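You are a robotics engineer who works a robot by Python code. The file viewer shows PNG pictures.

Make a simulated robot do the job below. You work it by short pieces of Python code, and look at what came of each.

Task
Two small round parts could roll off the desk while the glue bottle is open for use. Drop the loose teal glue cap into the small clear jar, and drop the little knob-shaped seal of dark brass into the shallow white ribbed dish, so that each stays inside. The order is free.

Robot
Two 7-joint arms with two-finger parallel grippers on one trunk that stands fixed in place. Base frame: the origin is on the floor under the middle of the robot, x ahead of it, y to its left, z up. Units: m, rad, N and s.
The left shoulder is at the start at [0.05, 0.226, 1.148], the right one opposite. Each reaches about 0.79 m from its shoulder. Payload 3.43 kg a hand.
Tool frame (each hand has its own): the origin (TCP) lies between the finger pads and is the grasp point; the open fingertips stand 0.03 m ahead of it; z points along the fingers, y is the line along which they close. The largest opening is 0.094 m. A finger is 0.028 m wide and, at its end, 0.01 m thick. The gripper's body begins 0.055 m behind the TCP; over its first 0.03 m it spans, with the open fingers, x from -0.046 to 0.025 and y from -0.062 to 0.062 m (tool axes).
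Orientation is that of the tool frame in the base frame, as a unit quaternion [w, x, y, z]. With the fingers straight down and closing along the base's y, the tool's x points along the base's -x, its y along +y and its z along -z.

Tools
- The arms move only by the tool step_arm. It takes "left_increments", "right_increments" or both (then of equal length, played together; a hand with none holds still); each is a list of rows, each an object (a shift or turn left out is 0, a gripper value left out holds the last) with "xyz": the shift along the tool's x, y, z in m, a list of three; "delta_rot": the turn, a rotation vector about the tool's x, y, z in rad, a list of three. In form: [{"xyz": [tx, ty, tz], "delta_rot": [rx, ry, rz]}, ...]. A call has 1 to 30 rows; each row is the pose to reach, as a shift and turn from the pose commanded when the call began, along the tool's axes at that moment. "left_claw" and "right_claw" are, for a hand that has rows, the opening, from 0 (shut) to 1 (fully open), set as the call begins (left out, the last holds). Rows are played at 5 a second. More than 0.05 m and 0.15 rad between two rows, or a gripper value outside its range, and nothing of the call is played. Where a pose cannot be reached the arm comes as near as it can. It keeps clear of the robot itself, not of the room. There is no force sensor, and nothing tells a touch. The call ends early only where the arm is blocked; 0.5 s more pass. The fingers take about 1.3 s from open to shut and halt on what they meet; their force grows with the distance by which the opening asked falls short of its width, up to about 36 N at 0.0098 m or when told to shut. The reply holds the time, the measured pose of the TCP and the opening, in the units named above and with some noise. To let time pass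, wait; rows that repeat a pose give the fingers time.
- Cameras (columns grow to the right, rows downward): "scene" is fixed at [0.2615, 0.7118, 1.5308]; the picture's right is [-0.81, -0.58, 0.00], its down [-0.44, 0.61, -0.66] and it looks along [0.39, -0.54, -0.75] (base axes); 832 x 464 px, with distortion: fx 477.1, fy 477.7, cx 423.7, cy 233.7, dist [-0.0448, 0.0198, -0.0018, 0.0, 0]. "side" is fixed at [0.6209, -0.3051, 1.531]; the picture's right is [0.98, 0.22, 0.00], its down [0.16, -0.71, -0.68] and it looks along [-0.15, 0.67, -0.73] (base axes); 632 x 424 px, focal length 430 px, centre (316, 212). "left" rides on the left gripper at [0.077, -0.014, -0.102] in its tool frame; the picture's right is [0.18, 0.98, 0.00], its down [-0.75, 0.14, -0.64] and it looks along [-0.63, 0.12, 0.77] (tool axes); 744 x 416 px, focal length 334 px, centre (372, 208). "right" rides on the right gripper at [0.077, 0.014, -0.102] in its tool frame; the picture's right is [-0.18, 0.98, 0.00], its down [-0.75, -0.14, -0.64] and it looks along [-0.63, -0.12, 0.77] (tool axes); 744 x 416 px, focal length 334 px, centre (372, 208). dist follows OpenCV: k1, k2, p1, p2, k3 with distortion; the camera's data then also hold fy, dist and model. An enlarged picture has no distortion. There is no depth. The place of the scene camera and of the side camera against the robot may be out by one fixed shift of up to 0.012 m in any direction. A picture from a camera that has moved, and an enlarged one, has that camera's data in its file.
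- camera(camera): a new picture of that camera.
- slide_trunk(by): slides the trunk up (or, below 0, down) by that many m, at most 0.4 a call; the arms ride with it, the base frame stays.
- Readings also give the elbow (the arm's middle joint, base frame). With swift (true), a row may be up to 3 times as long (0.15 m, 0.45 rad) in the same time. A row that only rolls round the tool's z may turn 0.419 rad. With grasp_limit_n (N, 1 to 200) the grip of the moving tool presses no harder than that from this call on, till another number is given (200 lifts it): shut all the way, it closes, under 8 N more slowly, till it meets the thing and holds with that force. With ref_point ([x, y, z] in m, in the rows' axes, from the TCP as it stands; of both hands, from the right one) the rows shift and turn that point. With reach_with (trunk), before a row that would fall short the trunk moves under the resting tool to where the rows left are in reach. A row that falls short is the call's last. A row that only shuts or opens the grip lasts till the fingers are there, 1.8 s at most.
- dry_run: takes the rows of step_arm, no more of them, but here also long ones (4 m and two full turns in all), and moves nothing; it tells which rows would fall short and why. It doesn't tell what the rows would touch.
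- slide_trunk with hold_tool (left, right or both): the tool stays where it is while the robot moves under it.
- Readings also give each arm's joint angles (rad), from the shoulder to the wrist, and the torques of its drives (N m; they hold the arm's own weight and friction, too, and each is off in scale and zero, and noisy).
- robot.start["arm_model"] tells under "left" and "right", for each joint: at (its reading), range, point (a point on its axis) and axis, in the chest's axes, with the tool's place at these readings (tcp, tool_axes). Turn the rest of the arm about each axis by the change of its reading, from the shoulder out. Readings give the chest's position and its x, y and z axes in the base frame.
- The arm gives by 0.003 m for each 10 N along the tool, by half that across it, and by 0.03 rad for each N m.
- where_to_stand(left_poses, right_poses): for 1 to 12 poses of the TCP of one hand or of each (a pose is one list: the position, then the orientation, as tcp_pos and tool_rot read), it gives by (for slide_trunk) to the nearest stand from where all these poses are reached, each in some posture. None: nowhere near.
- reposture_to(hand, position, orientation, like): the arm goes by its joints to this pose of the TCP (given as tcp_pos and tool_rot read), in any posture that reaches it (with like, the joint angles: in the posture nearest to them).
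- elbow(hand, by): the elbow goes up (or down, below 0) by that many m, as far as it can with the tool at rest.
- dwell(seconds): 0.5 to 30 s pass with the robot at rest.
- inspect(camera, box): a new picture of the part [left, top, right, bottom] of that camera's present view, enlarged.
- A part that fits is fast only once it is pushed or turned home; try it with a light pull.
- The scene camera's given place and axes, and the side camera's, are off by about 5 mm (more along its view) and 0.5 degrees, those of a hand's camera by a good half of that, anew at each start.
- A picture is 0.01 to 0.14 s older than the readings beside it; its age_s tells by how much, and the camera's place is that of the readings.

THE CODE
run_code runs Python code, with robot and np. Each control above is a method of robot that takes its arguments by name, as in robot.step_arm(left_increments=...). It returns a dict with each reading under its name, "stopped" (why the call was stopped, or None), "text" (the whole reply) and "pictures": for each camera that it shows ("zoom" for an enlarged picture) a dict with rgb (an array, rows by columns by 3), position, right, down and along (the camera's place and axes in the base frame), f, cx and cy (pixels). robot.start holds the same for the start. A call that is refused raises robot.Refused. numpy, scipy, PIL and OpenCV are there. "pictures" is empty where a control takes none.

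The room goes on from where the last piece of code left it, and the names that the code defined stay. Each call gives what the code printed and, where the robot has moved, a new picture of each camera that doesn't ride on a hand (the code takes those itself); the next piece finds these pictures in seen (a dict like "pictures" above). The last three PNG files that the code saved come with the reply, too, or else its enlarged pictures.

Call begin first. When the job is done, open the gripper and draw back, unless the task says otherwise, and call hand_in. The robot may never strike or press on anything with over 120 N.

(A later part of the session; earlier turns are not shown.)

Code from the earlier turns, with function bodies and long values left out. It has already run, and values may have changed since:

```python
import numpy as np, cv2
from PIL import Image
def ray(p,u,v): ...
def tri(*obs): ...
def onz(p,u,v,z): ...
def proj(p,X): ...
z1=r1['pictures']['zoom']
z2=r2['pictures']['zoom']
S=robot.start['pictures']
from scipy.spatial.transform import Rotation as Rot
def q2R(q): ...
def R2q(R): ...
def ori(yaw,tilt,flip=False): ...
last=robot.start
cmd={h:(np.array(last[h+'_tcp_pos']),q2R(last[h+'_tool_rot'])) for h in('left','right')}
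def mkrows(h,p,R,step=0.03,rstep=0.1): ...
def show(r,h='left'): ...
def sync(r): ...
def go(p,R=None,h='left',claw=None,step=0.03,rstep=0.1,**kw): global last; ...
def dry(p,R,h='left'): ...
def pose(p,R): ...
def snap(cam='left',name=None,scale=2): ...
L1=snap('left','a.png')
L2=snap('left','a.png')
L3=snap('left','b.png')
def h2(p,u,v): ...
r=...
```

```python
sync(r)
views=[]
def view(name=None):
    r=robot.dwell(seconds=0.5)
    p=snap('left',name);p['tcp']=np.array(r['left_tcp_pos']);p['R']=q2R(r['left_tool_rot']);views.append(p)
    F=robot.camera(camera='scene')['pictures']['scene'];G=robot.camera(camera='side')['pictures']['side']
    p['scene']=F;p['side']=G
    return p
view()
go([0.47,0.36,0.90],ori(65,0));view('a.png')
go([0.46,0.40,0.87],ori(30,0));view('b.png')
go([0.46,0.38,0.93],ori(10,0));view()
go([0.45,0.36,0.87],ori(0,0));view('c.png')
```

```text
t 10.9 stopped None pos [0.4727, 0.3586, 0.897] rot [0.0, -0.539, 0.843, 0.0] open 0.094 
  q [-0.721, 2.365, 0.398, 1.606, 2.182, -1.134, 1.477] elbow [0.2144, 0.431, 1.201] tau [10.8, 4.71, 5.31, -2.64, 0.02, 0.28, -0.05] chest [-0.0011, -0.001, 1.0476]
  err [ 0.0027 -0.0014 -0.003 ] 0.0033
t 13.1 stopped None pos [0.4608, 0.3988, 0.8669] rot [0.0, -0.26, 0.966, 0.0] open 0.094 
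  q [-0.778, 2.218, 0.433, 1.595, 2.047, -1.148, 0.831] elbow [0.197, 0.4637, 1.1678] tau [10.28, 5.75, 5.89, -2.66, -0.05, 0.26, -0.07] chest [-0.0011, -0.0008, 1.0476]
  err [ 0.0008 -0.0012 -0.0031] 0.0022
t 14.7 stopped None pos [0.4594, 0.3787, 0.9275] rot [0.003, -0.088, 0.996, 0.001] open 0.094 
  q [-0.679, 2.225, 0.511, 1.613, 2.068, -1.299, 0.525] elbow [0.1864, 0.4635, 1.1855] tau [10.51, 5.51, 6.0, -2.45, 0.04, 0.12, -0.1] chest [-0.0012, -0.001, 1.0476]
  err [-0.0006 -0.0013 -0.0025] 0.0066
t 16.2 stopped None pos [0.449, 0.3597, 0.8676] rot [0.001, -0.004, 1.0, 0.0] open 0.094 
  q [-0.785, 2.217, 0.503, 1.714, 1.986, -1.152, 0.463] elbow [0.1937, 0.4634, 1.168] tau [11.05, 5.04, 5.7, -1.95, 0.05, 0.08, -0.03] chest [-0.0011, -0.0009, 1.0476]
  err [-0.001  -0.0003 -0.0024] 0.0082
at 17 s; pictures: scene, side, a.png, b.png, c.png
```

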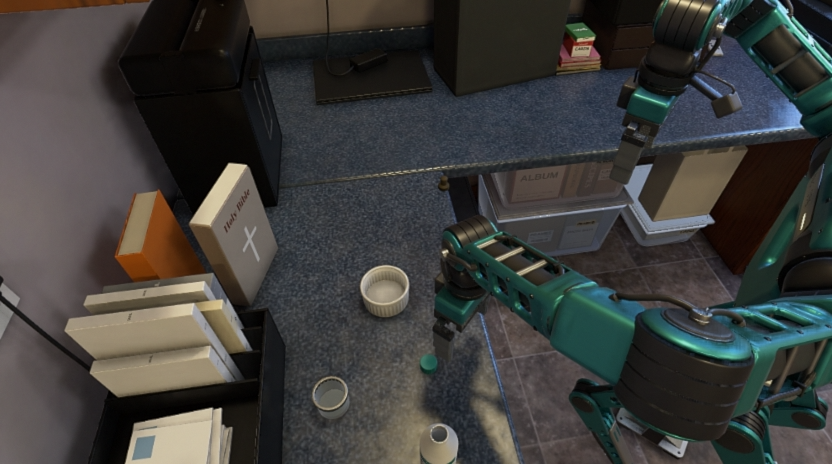

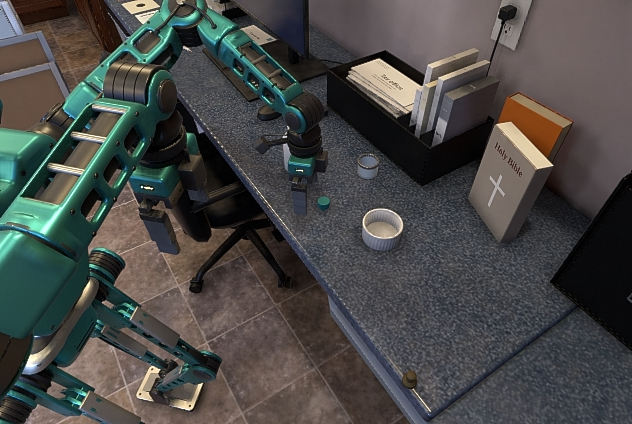

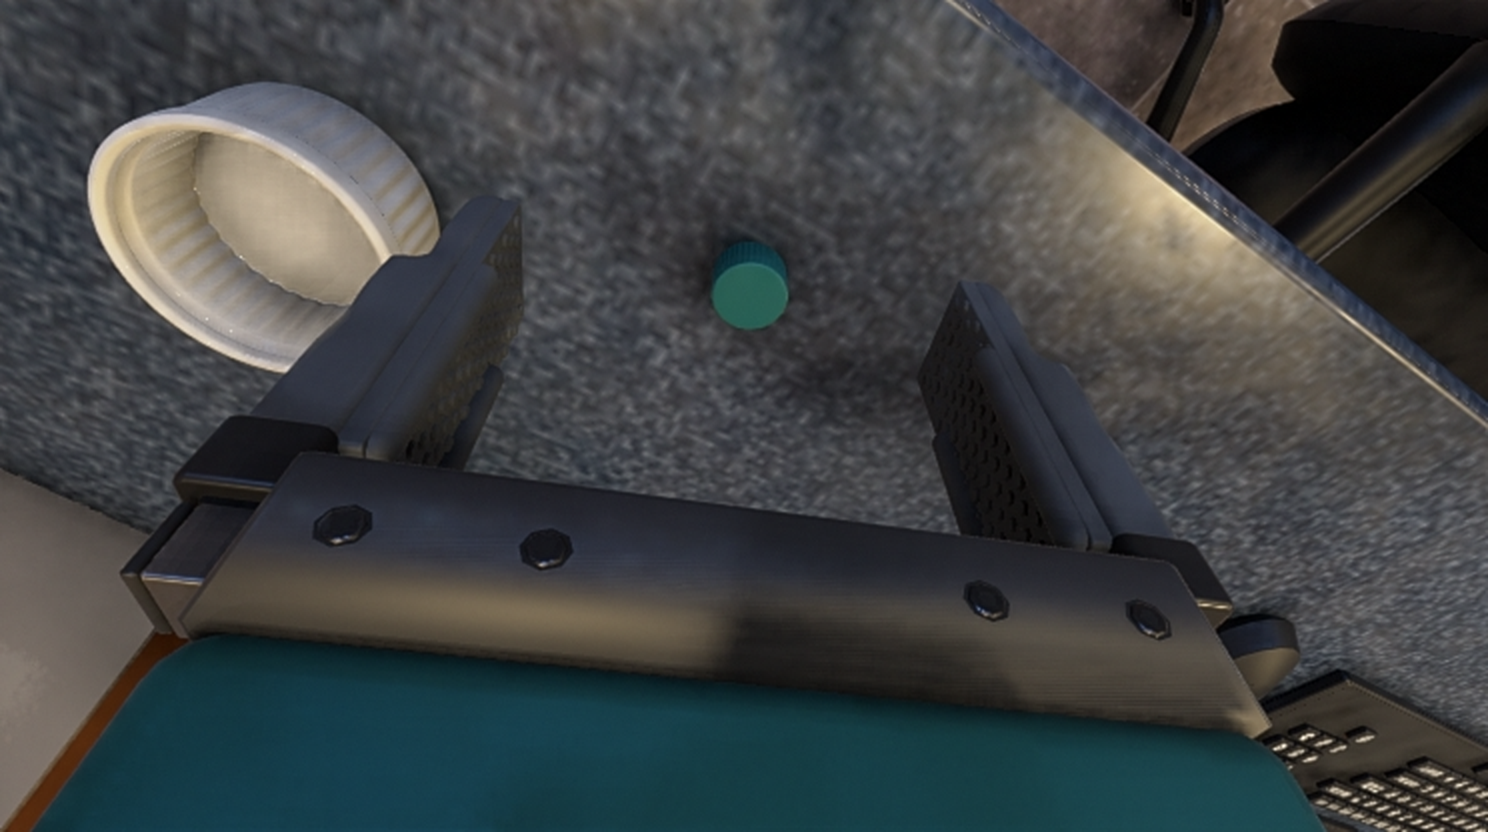

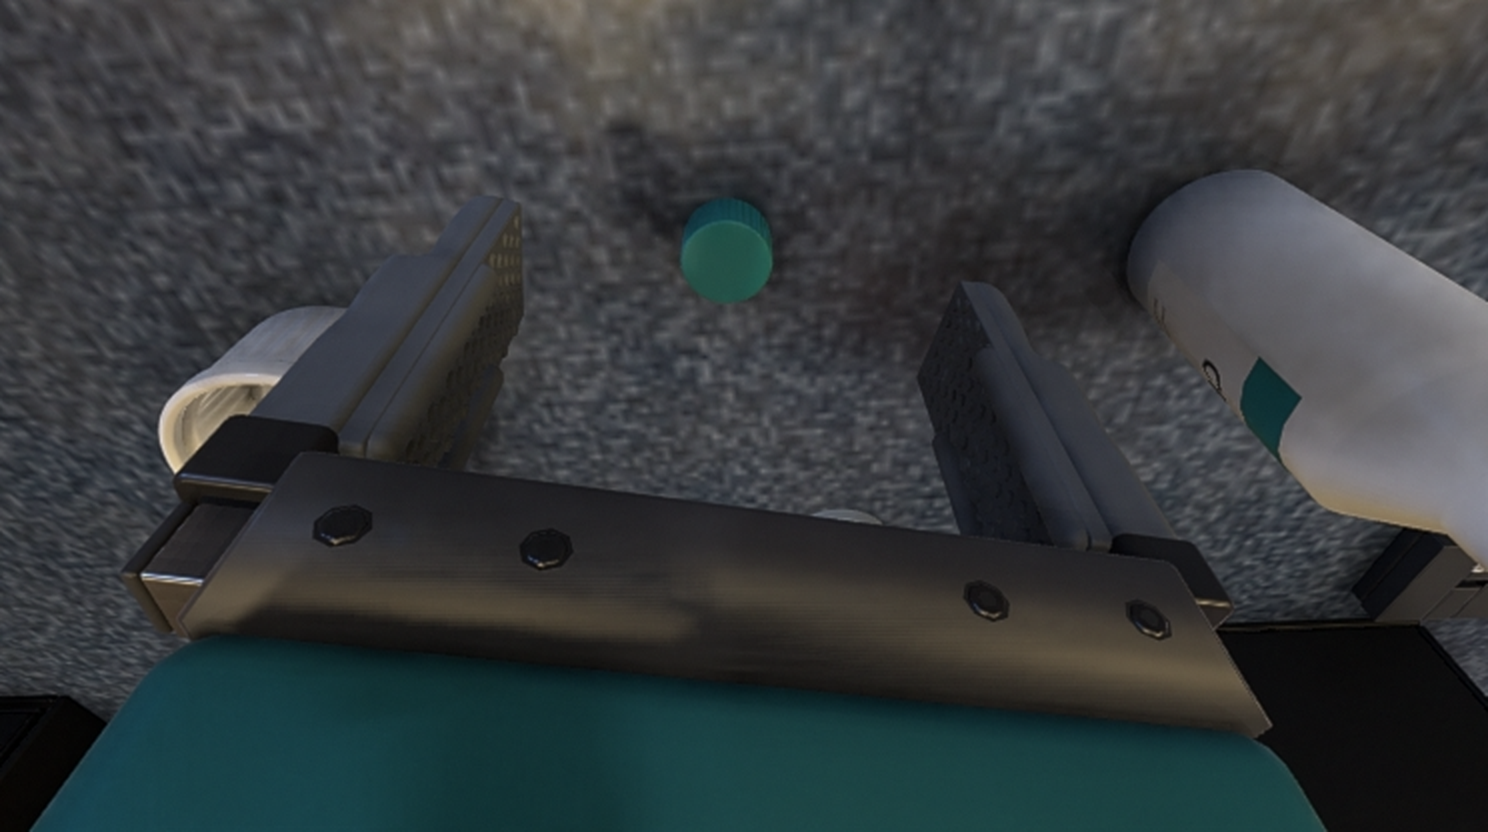

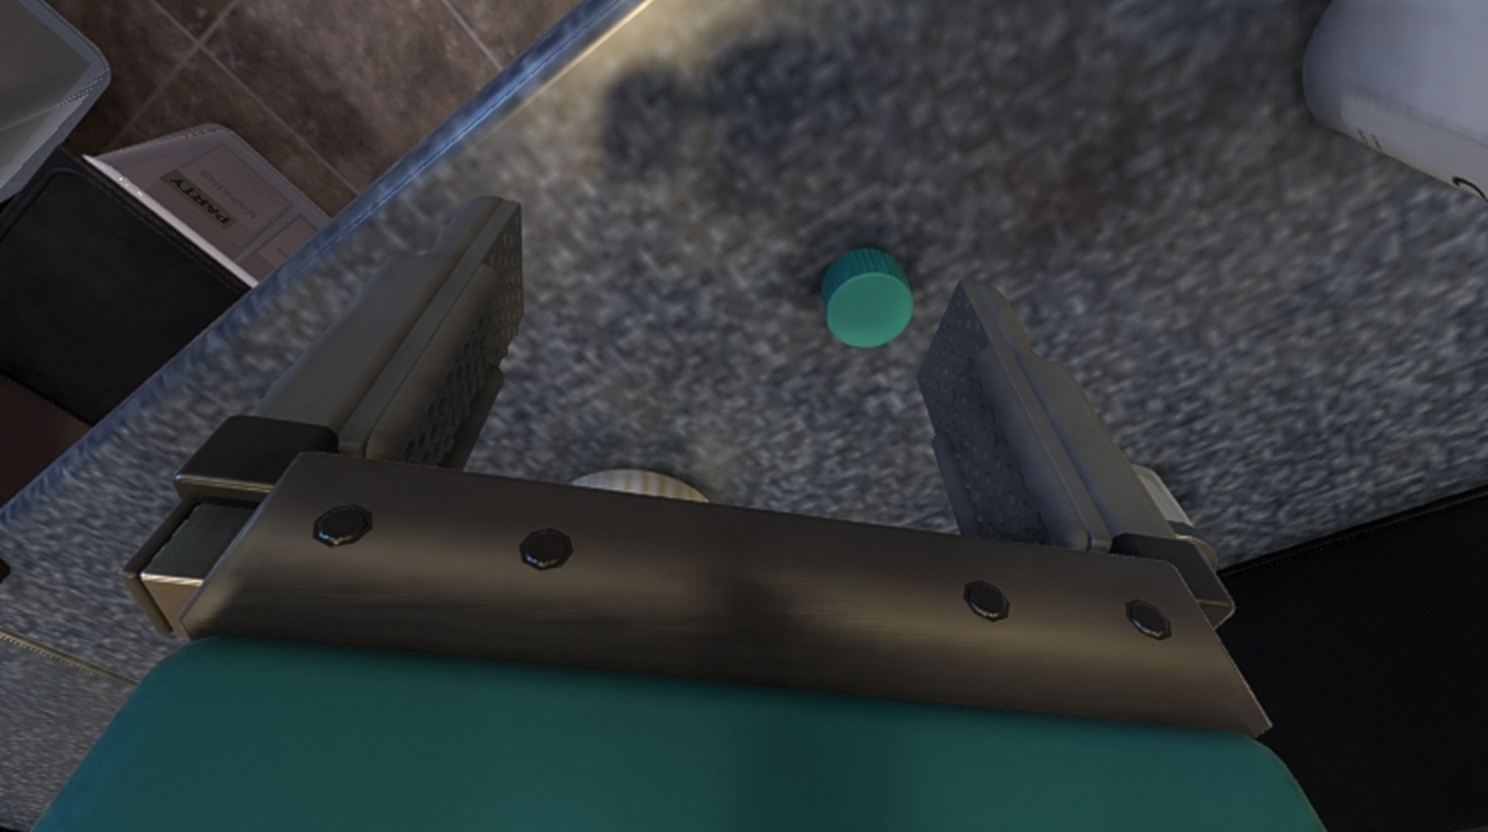

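```python
from scipy.optimize import least_squares
allv=[S['left'],L1,L2]+views
def corr(p,x):
    Rc=np.column_stack([p['right'],p['down'],p['along']])
    U,_,Vt=np.linalg.svd(Rc);Rc=U@Vt
    R2=Rc@Rot.from_rotvec(x[3:6]).as_matrix()
    q=dict(p);q['position']=np.array(p['position'])+Rc@x[:3];q['right'],q['down'],q['along']=R2.T
    return q
def captop(p):
    im=p['rgb'].astype(float);uv=proj(p,[0.48,0.408,0.772]);u,v=int(uv[0]),int(uv[1])
    if not(30<u<700 and 25<v<380):return None
    x0,y0=u-32,max(v-32,0);w=cv2.resize(im[y0:v+32,x0:u+32],None,fx=4,fy=4,interpolation=cv2.INTER_CUBIC)
    g=w[...,1]-w[...,0];m=g>25
    top=np.percentile(w[...,1][m],75)
    m=((w[...,1]>0.82*top)&(g>20)).astype(np.uint8)
    m=cv2.morphologyEx(m,cv2.MORPH_OPEN,np.ones((7,7),np.uint8))
    c=max(cv2.findContours(m,cv2.RETR_EXTERNAL,cv2.CHAIN_APPROX_NONE)[0],key=cv2.contourArea)
    (a,b),ax,an=cv2.fitEllipse(c);return x0+(a+.5)/4-.5,y0+(b+.5)/4-.5
caps=[(p,captop(p)) for p in allv];caps=[(p,c) for p,c in caps if c];print([np.round(c,1) for p,c in caps])
# gripper mask
gm=np.ones((416,744),np.uint8)*255
cv2.fillPoly(gm,[np.array([[0,416],[50,280],[85,225],[235,90],[268,92],[268,165],[245,228],[470,258],[452,185],[478,132],[505,138],[625,290],[700,416]])],0)
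# orthophotos at z0 and patch matching
def ortho(p,z,x0=0.30,y0=0.15,res=0.0007,n=750):
    X,Y=np.meshgrid(x0+res*np.arange(n),y0+res*np.arange(n));P=np.stack([X,Y,np.full_like(X,z)],-1)-p['position']
    d=P@p['along'];u=(p['cx']+p['f']*(P@p['right'])/d).astype('f4');v=(p['cy']+p['f']*(P@p['down'])/d).astype('f4')
    g=cv2.cvtColor(p['rgb'],cv2.COLOR_RGB2GRAY).astype('f4')
    o=cv2.remap(g,u,v,cv2.INTER_LINEAR);m=cv2.remap(gm,u,v,cv2.INTER_NEAREST)>0
    m&=(X+Y>0.74)&(X+Y<1.2)&(d>0)
    for c,rr in[((0.48,0.408),0.03),((0.635,0.34),0.075),((0.58,0.56),0.05),((0.37,0.55),0.08)]: m&=np.hypot(X-c[0],Y-c[1])>rr
    return cv2.GaussianBlur(o,(0,0),1)-cv2.GaussianBlur(o,(0,0),6),m
z0=0.755;O=[ortho(p,z0) for p in allv[1:]];M=[]
for i in range(len(O)):
  for j in range(i+1,len(O)):
    for y in range(45,700,35):
      for x in range(45,700,35):
        if O[i][1][y-22:y+23,x-22:x+23].all() and O[j][1][y-25:y+26,x-25:x+26].all():
            c=cv2.matchTemplate(O[j][0][y-42:y+43,x-42:x+43],O[i][0][y-22:y+23,x-22:x+23],cv2.TM_CCOEFF_NORMED)
            b,a=np.unravel_index(c.argmax(),c.shape)
            if c.max()>0.6 and 0<a<40 and 0<b<40:
                dx=a-20+0.5*(c[b,a-1]-c[b,a+1])/(c[b,a-1]-2*c[b,a]+c[b,a+1]);dy=b-20+0.5*(c[b-1,a]-c[b+1,a])/(c[b-1,a]-2*c[b,a]+c[b+1,a])
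                M.append((i+1,j+1,proj(allv[i+1],[0.3+x*.0007,0.15+y*.0007,z0]),proj(allv[j+1],[0.3+(x+dx)*.0007,0.15+(y+dy)*.0007,z0])))
print(len(M))
def onz_(p,u,v,z):
    o,d=ray(p,u,v);return (o+d*(z-o[2])/d[2])
def res(x):
    V=[corr(p,x) for p in allv];out=[]
    for i,j,a,b in M: out+=list((onz_(V[i],*a,x[6])-onz_(V[j],*b,x[6]))[:2]/0.001)
    for p,c in caps: out+=list((proj(corr(p,x),x[7:10])-c)/0.5)
    out+=list(x[:3]/0.002)+list(x[3:6]/0.004)
    return np.array(out)
sol=least_squares(res,np.r_[np.zeros(6),z0,0.48,0.408,0.77],loss='soft_l1',x_scale=0.001)
print(sol.x.round(4),np.std(sol.fun),sol.fun[-6-2*len(caps):].round(1));HX=sol.x[:6]
```

```text
[array([359. , 161.8]), array([348.4,  81.1]), array([455. ,  52.6]), array([374.8, 147.3]), array([363. , 129.8]), array([395.9, 105.1]), array([434.5, 154.6])]
360
[-1.200e-03  3.700e-03  2.000e-04  4.400e-03  1.350e-02 -1.200e-03
  7.572e-01  4.808e-01  4.107e-01  7.743e-01] 0.8680330569812952 [-2.6  0.9  1.4 -1.4 -1.6 -0.3 -0.6  0.6  1.7 -0.3 -1.4  0.   2.1  0.3
 -0.6  1.9  0.1  1.1  3.4 -0.3]
at 17 s; pictures: none, as the robot has not moved
```

```python
p=views[-1]
for X in [(0.014,-0.047,0.03),(-0.014,-0.047,0.03),(0.014,0.047,0.03),(-0.014,0.047,0.03)]:
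    W=p['tcp']+p['R']@np.array(X);print(X,(proj(p,W)*2+.5).round(),(proj(corr(p,HX),W)*2+.5).round())
def C(p): return corr(p,HX)
print('jar',tri(h2(C(L1),792,439),h2(C(L2),860,348),(C(S['left']),433,224)))
for z in(0.795,0.80,0.805):print(onz(*h2(C(L1),792,439),z),onz(*h2(C(L2),860,348),z))
print('cap nominal',tri(*[(p,*c) for p,c in caps]))
print('cap corr',tri(*[(C(p),*c) for p,c in caps]))
zz=robot.inspect(camera='left',box=[220,80,520,220])['pictures']['zoom']
print({k:v for k,v in zz.items() if k!='rgb'})
```

```text
(0.014, -0.047, 0.03) [534. 216.] [530. 199.]
(-0.014, -0.047, 0.03) [536. 330.] [532. 316.]
(0.014, 0.047, 0.03) [969. 290.] [965. 276.]
(-0.014, 0.047, 0.03) [924. 388.] [920. 377.]
jar (array([0.5719, 0.5604, 0.7897]), [0.0009, 0.0008, 0.0006])
[0.5696 0.5566 0.795 ] [0.5696 0.558  0.795 ]
[0.5666 0.5533 0.8   ] [0.5678 0.555  0.8   ]
[0.5636 0.55   0.805 ] [0.566 0.552 0.805]
cap nominal (array([0.4811, 0.4081, 0.7718]), [0.0013, 0.0018, 0.0011, 0.0012, 0.0001, 0.0012, 0.0012])
cap corr (array([0.4815, 0.4115, 0.7725]), [0.0014, 0.0011, 0.0007, 0.0007, 0.0008, 0.0002, 0.001])
{'position': array([0.3719, 0.344 , 0.9678]), 'right': array([-1.891e-01,  9.820e-01,  6.000e-04]), 'down': array([0.7506, 0.1442, 0.6448]), 'along': array([ 0.633 ,  0.1225, -0.7644]), 'f': 827.1, 'cx': 377.0, 'cy': 351.8, 'age_s': 0.038}
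at 17 s; pictures: 060_zoom.png
```

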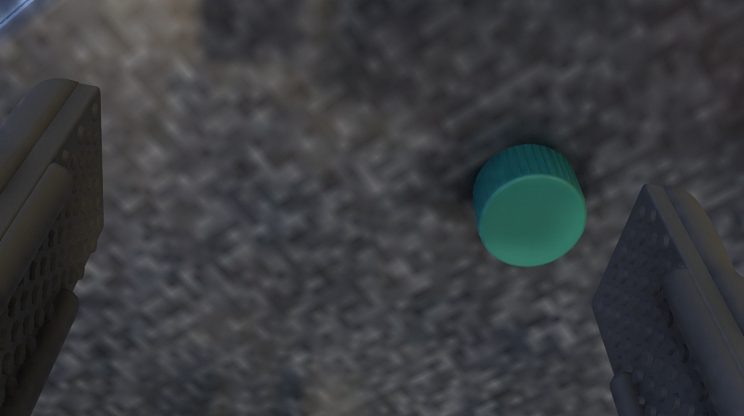

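```python
cmd['left']=(cmd['left'][0]+np.array([0,-0.001,-0.0027]),cmd['left'][1])
Rc=ori(35,15);cap=np.array([0.481,0.4105,0.7735])
def tipgo(tip,R,**kw): return go(np.array(tip)-0.03*R[:,2],R,**kw)
def tip(r,h='left'): return (np.array(r[h+'_tcp_pos'])+0.03*q2R(r[h+'_tool_rot'])[:,2]).round(4)
tipgo([0.482,0.411,0.83],Rc,claw=0.65)
r=tipgo([0.482,0.411,0.79],Rc,step=0.015)
p=view('a.png');print(tip(r));c=captop(p);print(c,onz(C(p),*c,0.7735),proj(C(p),cap))
a=robot.inspect(camera='side',box=[280,150,370,230]);Image.fromarray(a['pictures']['zoom']['rgb']).save('b.png')
a=robot.inspect(camera='scene',box=[370,310,500,390]);Image.fromarray(a['pictures']['zoom']['rgb']).save('c.png')
```

```text
t 18.5 stopped None pos [0.4763, 0.4055, 0.8581] rot [0.129, -0.3, 0.944, 0.038] open 0.061 
  q [-0.71, 2.222, 0.34, 1.754, 1.733, -0.934, 1.176] elbow [0.1868, 0.465, 1.1771] tau [9.86, 6.79, 5.99, -2.71, -0.14, 0.24, -0.1] chest [-0.0012, -0.0008, 1.0476]
  err [ 0.0007 -0.001  -0.0009] 0.0105
t 19.6 stopped None pos [0.4747, 0.4057, 0.8182] rot [0.126, -0.299, 0.945, 0.04] open 0.061 
  q [-0.815, 2.236, 0.333, 1.745, 1.676, -0.841, 1.229] elbow [0.2031, 0.4605, 1.1645] tau [10.08, 5.01, 5.26, -2.5, -0.18, 0.37, -0.12] chest [-0.0012, -0.001, 1.0476]
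  err [-0.0009 -0.0008 -0.0008] 0.004
[0.4811 0.4102 0.7892]
(370.99993324279785, 121.14575004577637) [0.4813 0.4088 0.7735] [373.88119106 122.89140712]
at 20 s; pictures: scene, side, a.png, b.png, c.png
```

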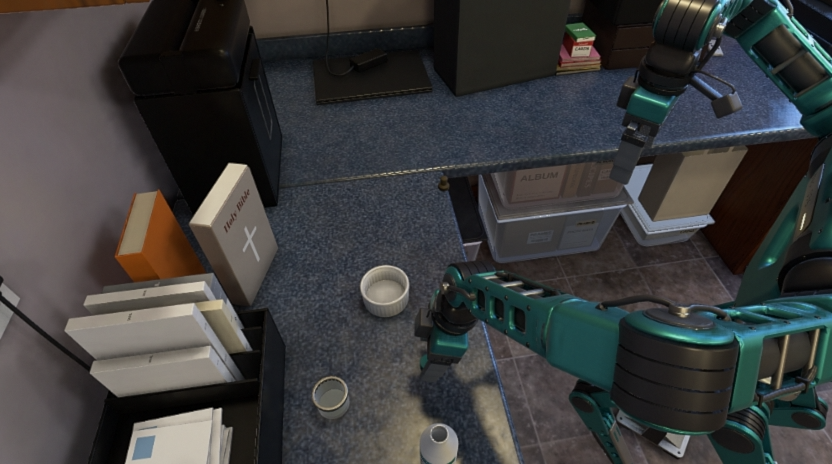

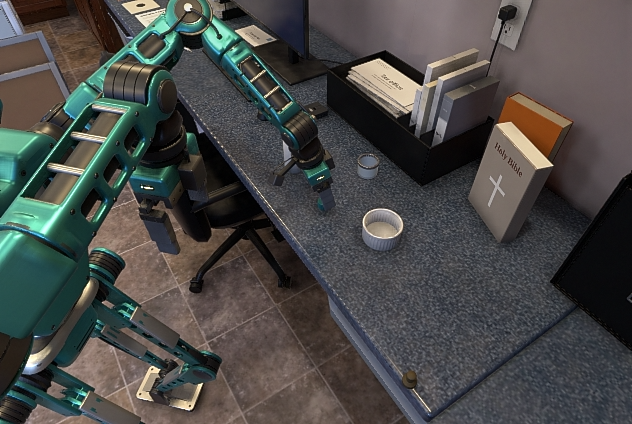

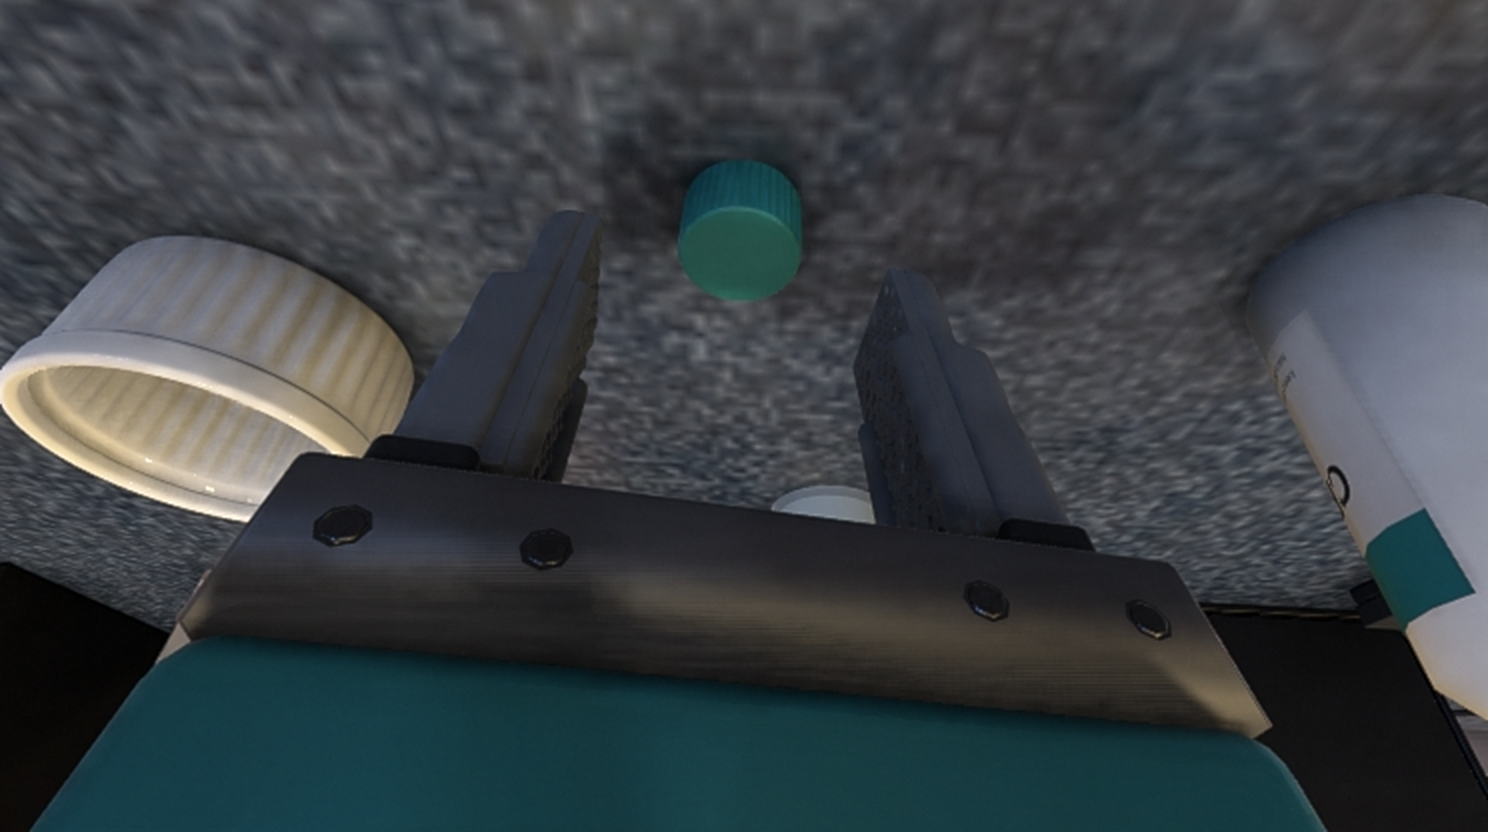

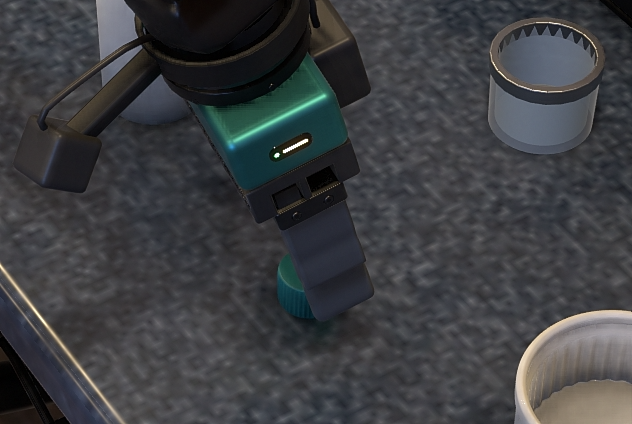

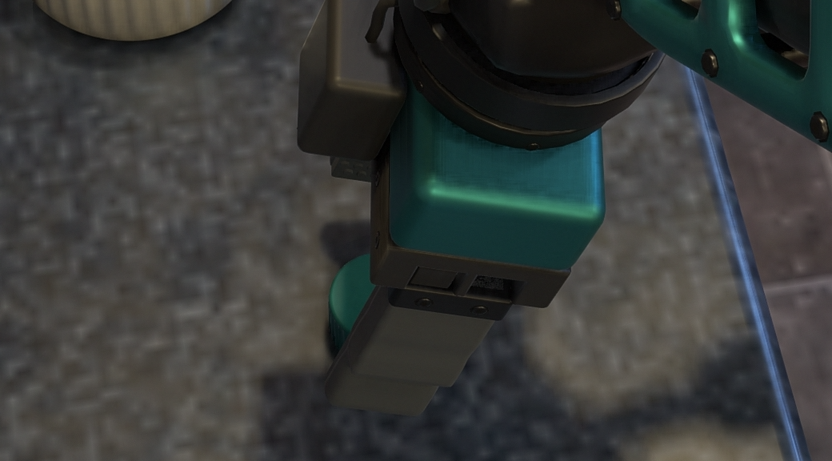

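```python
r=tipgo([0.4825,0.411,0.764],Rc,step=0.007)
p=view('a.png');print(tip(r));c=captop(p);print(c,onz(C(p),*c,0.7735),proj(C(p),cap))
def grip(v,h='left',n=1,**kw):
    global last
    r=robot.step_arm(**{h+'_increments':[{'xyz':[0,0,0]}]*n,h+'_claw':v},**kw);last=r;show(r,h);return r
r=grip(0,grasp_limit_n=15)
r=robot.dwell(seconds=0.7);show(r)
snap('left','b.png');
```

```text
t 21.1 stopped None pos [0.4746, 0.4067, 0.792] rot [0.126, -0.299, 0.945, 0.04] open 0.061 
  q [-0.894, 2.25, 0.335, 1.723, 1.642, -0.782, 1.26] elbow [0.2157, 0.4582, 1.154] tau [11.4, 5.35, 5.26, -2.05, -0.24, 0.33, -0.02] chest [-0.001, -0.0008, 1.0476]
  err [-0.0015  0.0002 -0.001 ] 0.004
[0.481  0.4112 0.763 ]
(367.2723731994629, 158.85133361816406) [0.4812 0.4103 0.7735] [367.81567013 158.89594534]
t 23.9 stopped None pos [0.4762, 0.4074, 0.794] rot [0.127, -0.298, 0.945, 0.04] open 0.0282 
  q [-0.892, 2.248, 0.335, 1.723, 1.642, -0.784, 1.26] elbow [0.2157, 0.4582, 1.154] tau [11.05, 4.98, 5.21, -1.9, -0.17, 0.26, -0.06] chest [-0.0011, -0.0009, 1.0476]
t 24.6 stopped None pos [0.4763, 0.4074, 0.794] rot [0.127, -0.298, 0.945, 0.04] open 0.0281 
  q [-0.892, 2.248, 0.335, 1.723, 1.642, -0.784, 1.26] elbow [0.2157, 0.4582, 1.154] tau [10.96, 4.92, 5.18, -2.02, -0.17, 0.26, -0.06] chest [-0.0011, -0.0009, 1.0476]
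at 25 s; pictures: scene, side, a.png, b.png
```

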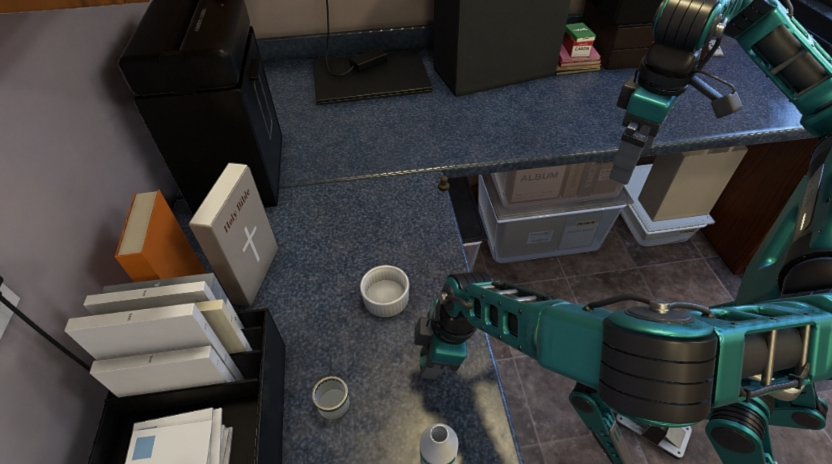

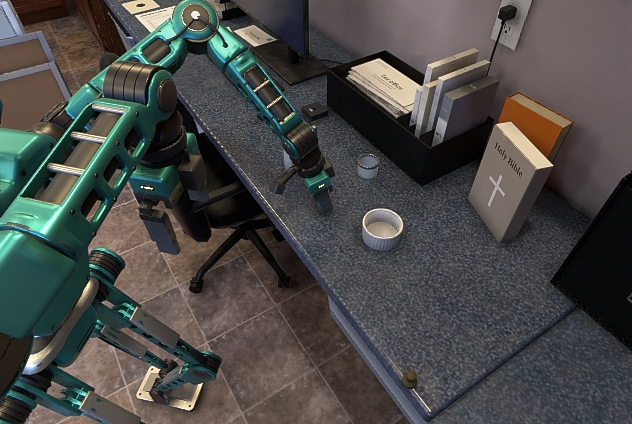

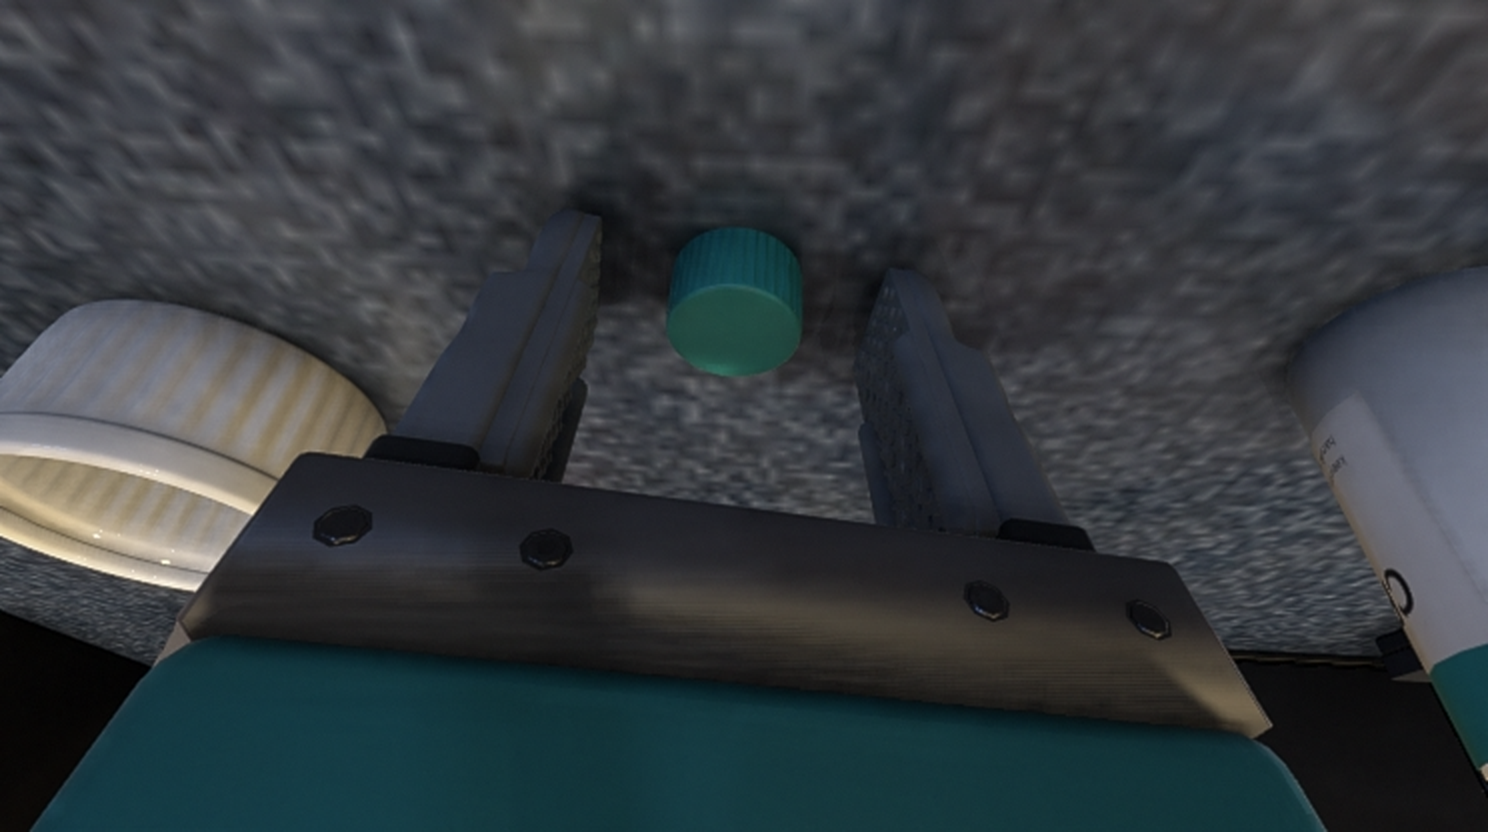

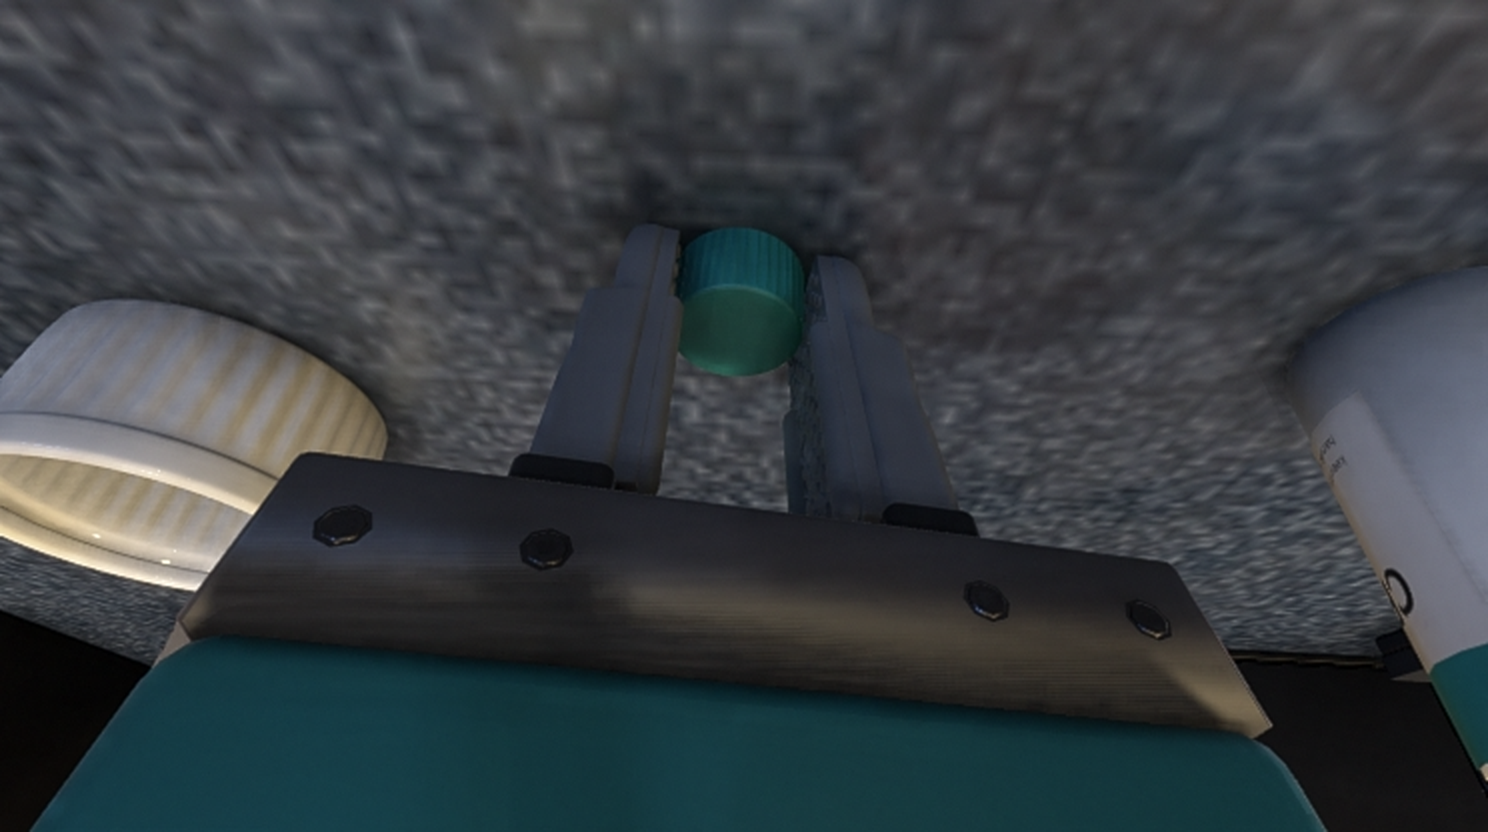

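```python
r=tipgo([0.4825,0.411,0.80],Rc,step=0.01)
r=tipgo([0.4825,0.411,0.86],Rc,step=0.02)
assert r['left_opening']>0.025
Rj=ori(42,15)
dry(np.array([0.571,0.558,0.86])-0.03*Rj[:,2],Rj)
r=tipgo([0.545,0.515,0.86],Rj,step=0.02);J1=view('a.png')
r=tipgo([0.571,0.558,0.86],Rj,step=0.02);J2=view('b.png');print(tip(r))
```

```text
t 25.8 stopped None pos [0.4766, 0.4063, 0.8311] rot [0.127, -0.298, 0.945, 0.04] open 0.0281 
  q [-0.789, 2.229, 0.34, 1.742, 1.695, -0.871, 1.206] elbow [0.2004, 0.4606, 1.1687] tau [10.28, 5.61, 5.31, -2.17, -0.17, 0.22, -0.05] chest [-0.0012, -0.0009, 1.0476]
  err [ 0.0005 -0.0002  0.0021] 0.0054
t 26.8 stopped None pos [0.4756, 0.4072, 0.8902] rot [0.127, -0.299, 0.945, 0.04] open 0.0281 
  q [-0.639, 2.211, 0.358, 1.744, 1.78, -1.018, 1.124] elbow [0.1772, 0.4659, 1.1881] tau [9.56, 7.02, 5.97, -2.68, -0.18, 0.27, -0.07] chest [-0.0011, -0.0009, 1.0476]
  err [-0.0005  0.0007  0.0012] 0.0056
every row is in reach
t 28.6 stopped None pos [0.5388, 0.5111, 0.89] rot [0.126, -0.355, 0.925, 0.047] open 0.0281 
  q [-0.916, 2.253, 0.476, 1.196, 1.97, -1.054, 0.798] elbow [0.2191, 0.4541, 1.1526] tau [12.69, 5.67, 4.89, -2.89, -0.24, 0.45, -0.03] chest [-0.0011, -0.0009, 1.0476]
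  err [-0.0004  0.0013  0.001 ] 0.0084
t 30.2 stopped None pos [0.5642, 0.5531, 0.8897] rot [0.121, -0.357, 0.925, 0.048] open 0.0281 
  q [-1.108, 2.32, 0.578, 0.84, 2.1, -1.121, 0.567] elbow [0.249, 0.4401, 1.1264] tau [13.79, 4.21, 3.75, -3.27, -0.22, 0.48, -0.01] chest [-0.0012, -0.0009, 1.0476]
  err [-0.001   0.0003  0.0007] 0.0047
[0.5699 0.5584 0.8607]
at 31 s; pictures: scene, side, a.png, b.png
```

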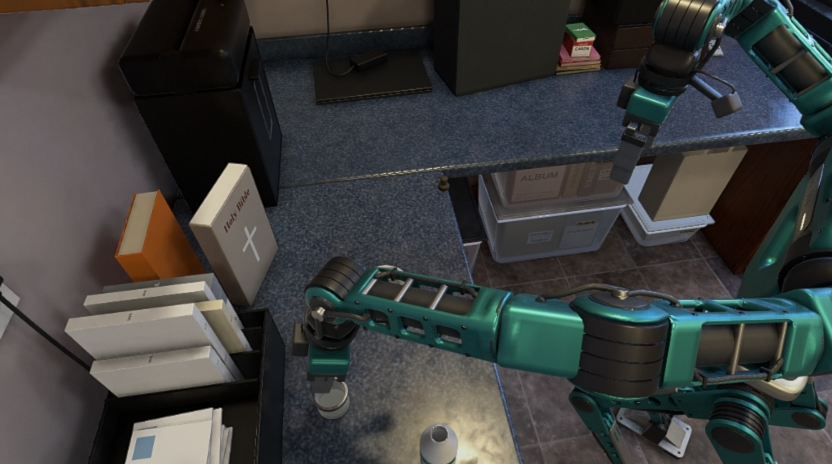

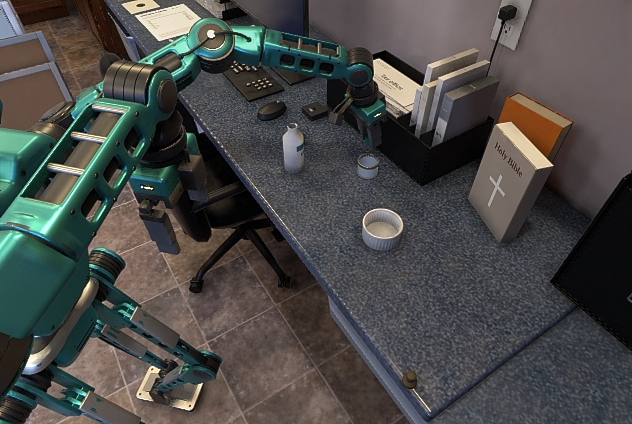

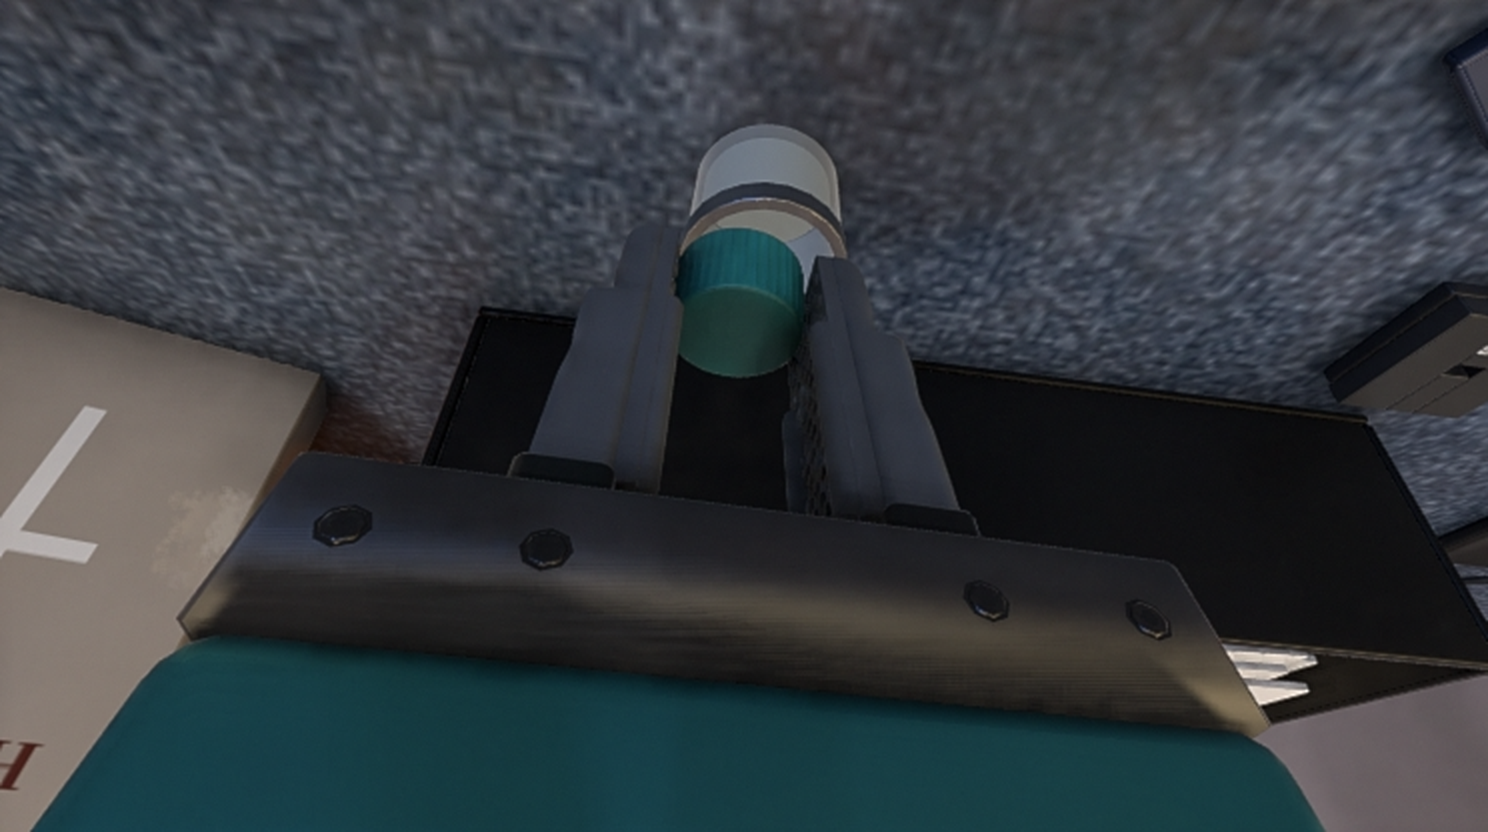

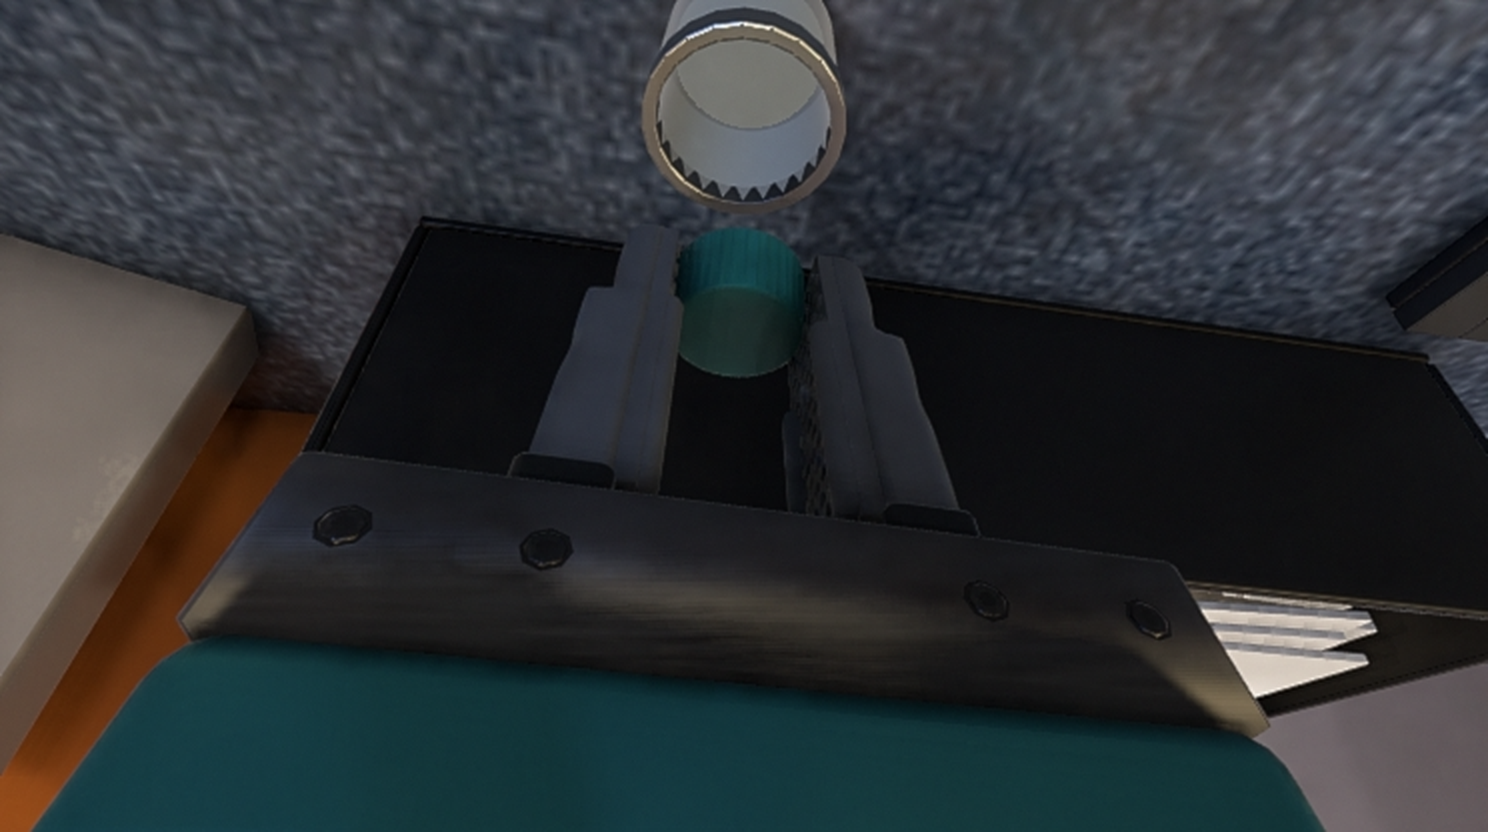

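```python
def fitcircle(obs,x0):
    def f(x):
        o=[]
        for p,pts in obs:
            for u,v in pts:
                _,a,b=h2(p,u,v);P=onz_(p,a,b,x[2]);o.append(np.hypot(P[0]-x[0],P[1]-x[1])-x[3])
        return np.array(o)*1000
    s=least_squares(f,x0,x_scale=0.001);return s.x.round(4),s.fun.round(1)
print(fitcircle([(C(J2),[(642,115),(846,115),(745,24),(745,213),(672,50),(816,50),(672,183),(817,181)]),(C(L2),[(799,350),(921,345),(860,298),(858,398)]),(C(L1),[(747,440),(838,438),(792,406),(792,474)]),(C(J1),[(765,199),(682,240),(846,252)])],[0.57,0.557,0.795,0.028]))
print('inner',fitcircle([(C(J2),[(657,115),(832,115),(745,40),(745,200)]),(C(L2),[(808,350),(912,345),(860,306),(858,390)])],[0.57,0.557,0.795,0.028]))
c=(370.5,165)
print('cap top in hand',onz(C(J2),*c,tip(r)[2]+0.0095),tip(r))
```

```text
(array([0.5694, 0.5561, 0.7987, 0.0279]), array([ 0.3,  0.2, -0.2,  0.1, -0. ,  0.5,  0.1, -1. , -0.2,  0.7, -0.5,
        0.5, -0.1,  0.3,  0.9, -0.9, -1.5,  0.8, -0.1]))
inner (array([0.5676, 0.5541, 0.8026, 0.0233]), array([ 0.2,  0.4, -0.3, -0.3,  0.4,  0.3, -0.4, -0.2]))
cap top in hand [0.57   0.561  0.8702] [0.5699 0.5584 0.8607]
at 31 s; pictures: none, as the robot has not moved
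```

```python
r=tipgo([0.570,0.5545,0.83],Rj,step=0.012)
r=tipgo([0.570,0.5545,0.809],Rj,step=0.006);J3=view('a.png');print(tip(r))
a=robot.inspect(camera='side',box=[330,125,410,195]);Image.fromarray(a['pictures']['zoom']['rgb']).save('b.png')
a=robot.inspect(camera='scene',box=[270,350,400,430]);Image.fromarray(a['pictures']['zoom']['rgb']).save('c.png')
```

```text
t 31.7 stopped None pos [0.5632, 0.5488, 0.8601] rot [0.121, -0.36, 0.924, 0.048] open 0.0281 
  q [-1.159, 2.311, 0.576, 0.871, 2.093, -1.052, 0.595] elbow [0.2529, 0.4401, 1.1171] tau [13.86, 3.47, 3.98, -3.32, -0.12, 0.34, -0.08] chest [-0.0012, -0.001, 1.0476]
  err [-0.001  -0.0005  0.0011] 0.0104
t 32.9 stopped None pos [0.5644, 0.5498, 0.8382] rot [0.122, -0.36, 0.924, 0.048] open 0.0281 
  q [-1.162, 2.381, 0.375, 0.86, 2.3, -0.946, 0.539] elbow [0.2626, 0.4304, 1.1198] tau [13.84, 4.19, 3.28, -3.95, -0.14, 0.38, -0.05] chest [-0.0008, -0.0002, 1.0485]
  err [0.0002 0.0005 0.0002] 0.0102
[0.5701 0.5551 0.8092]
at 33 s; pictures: scene, side, a.png, b.png, c.png
```

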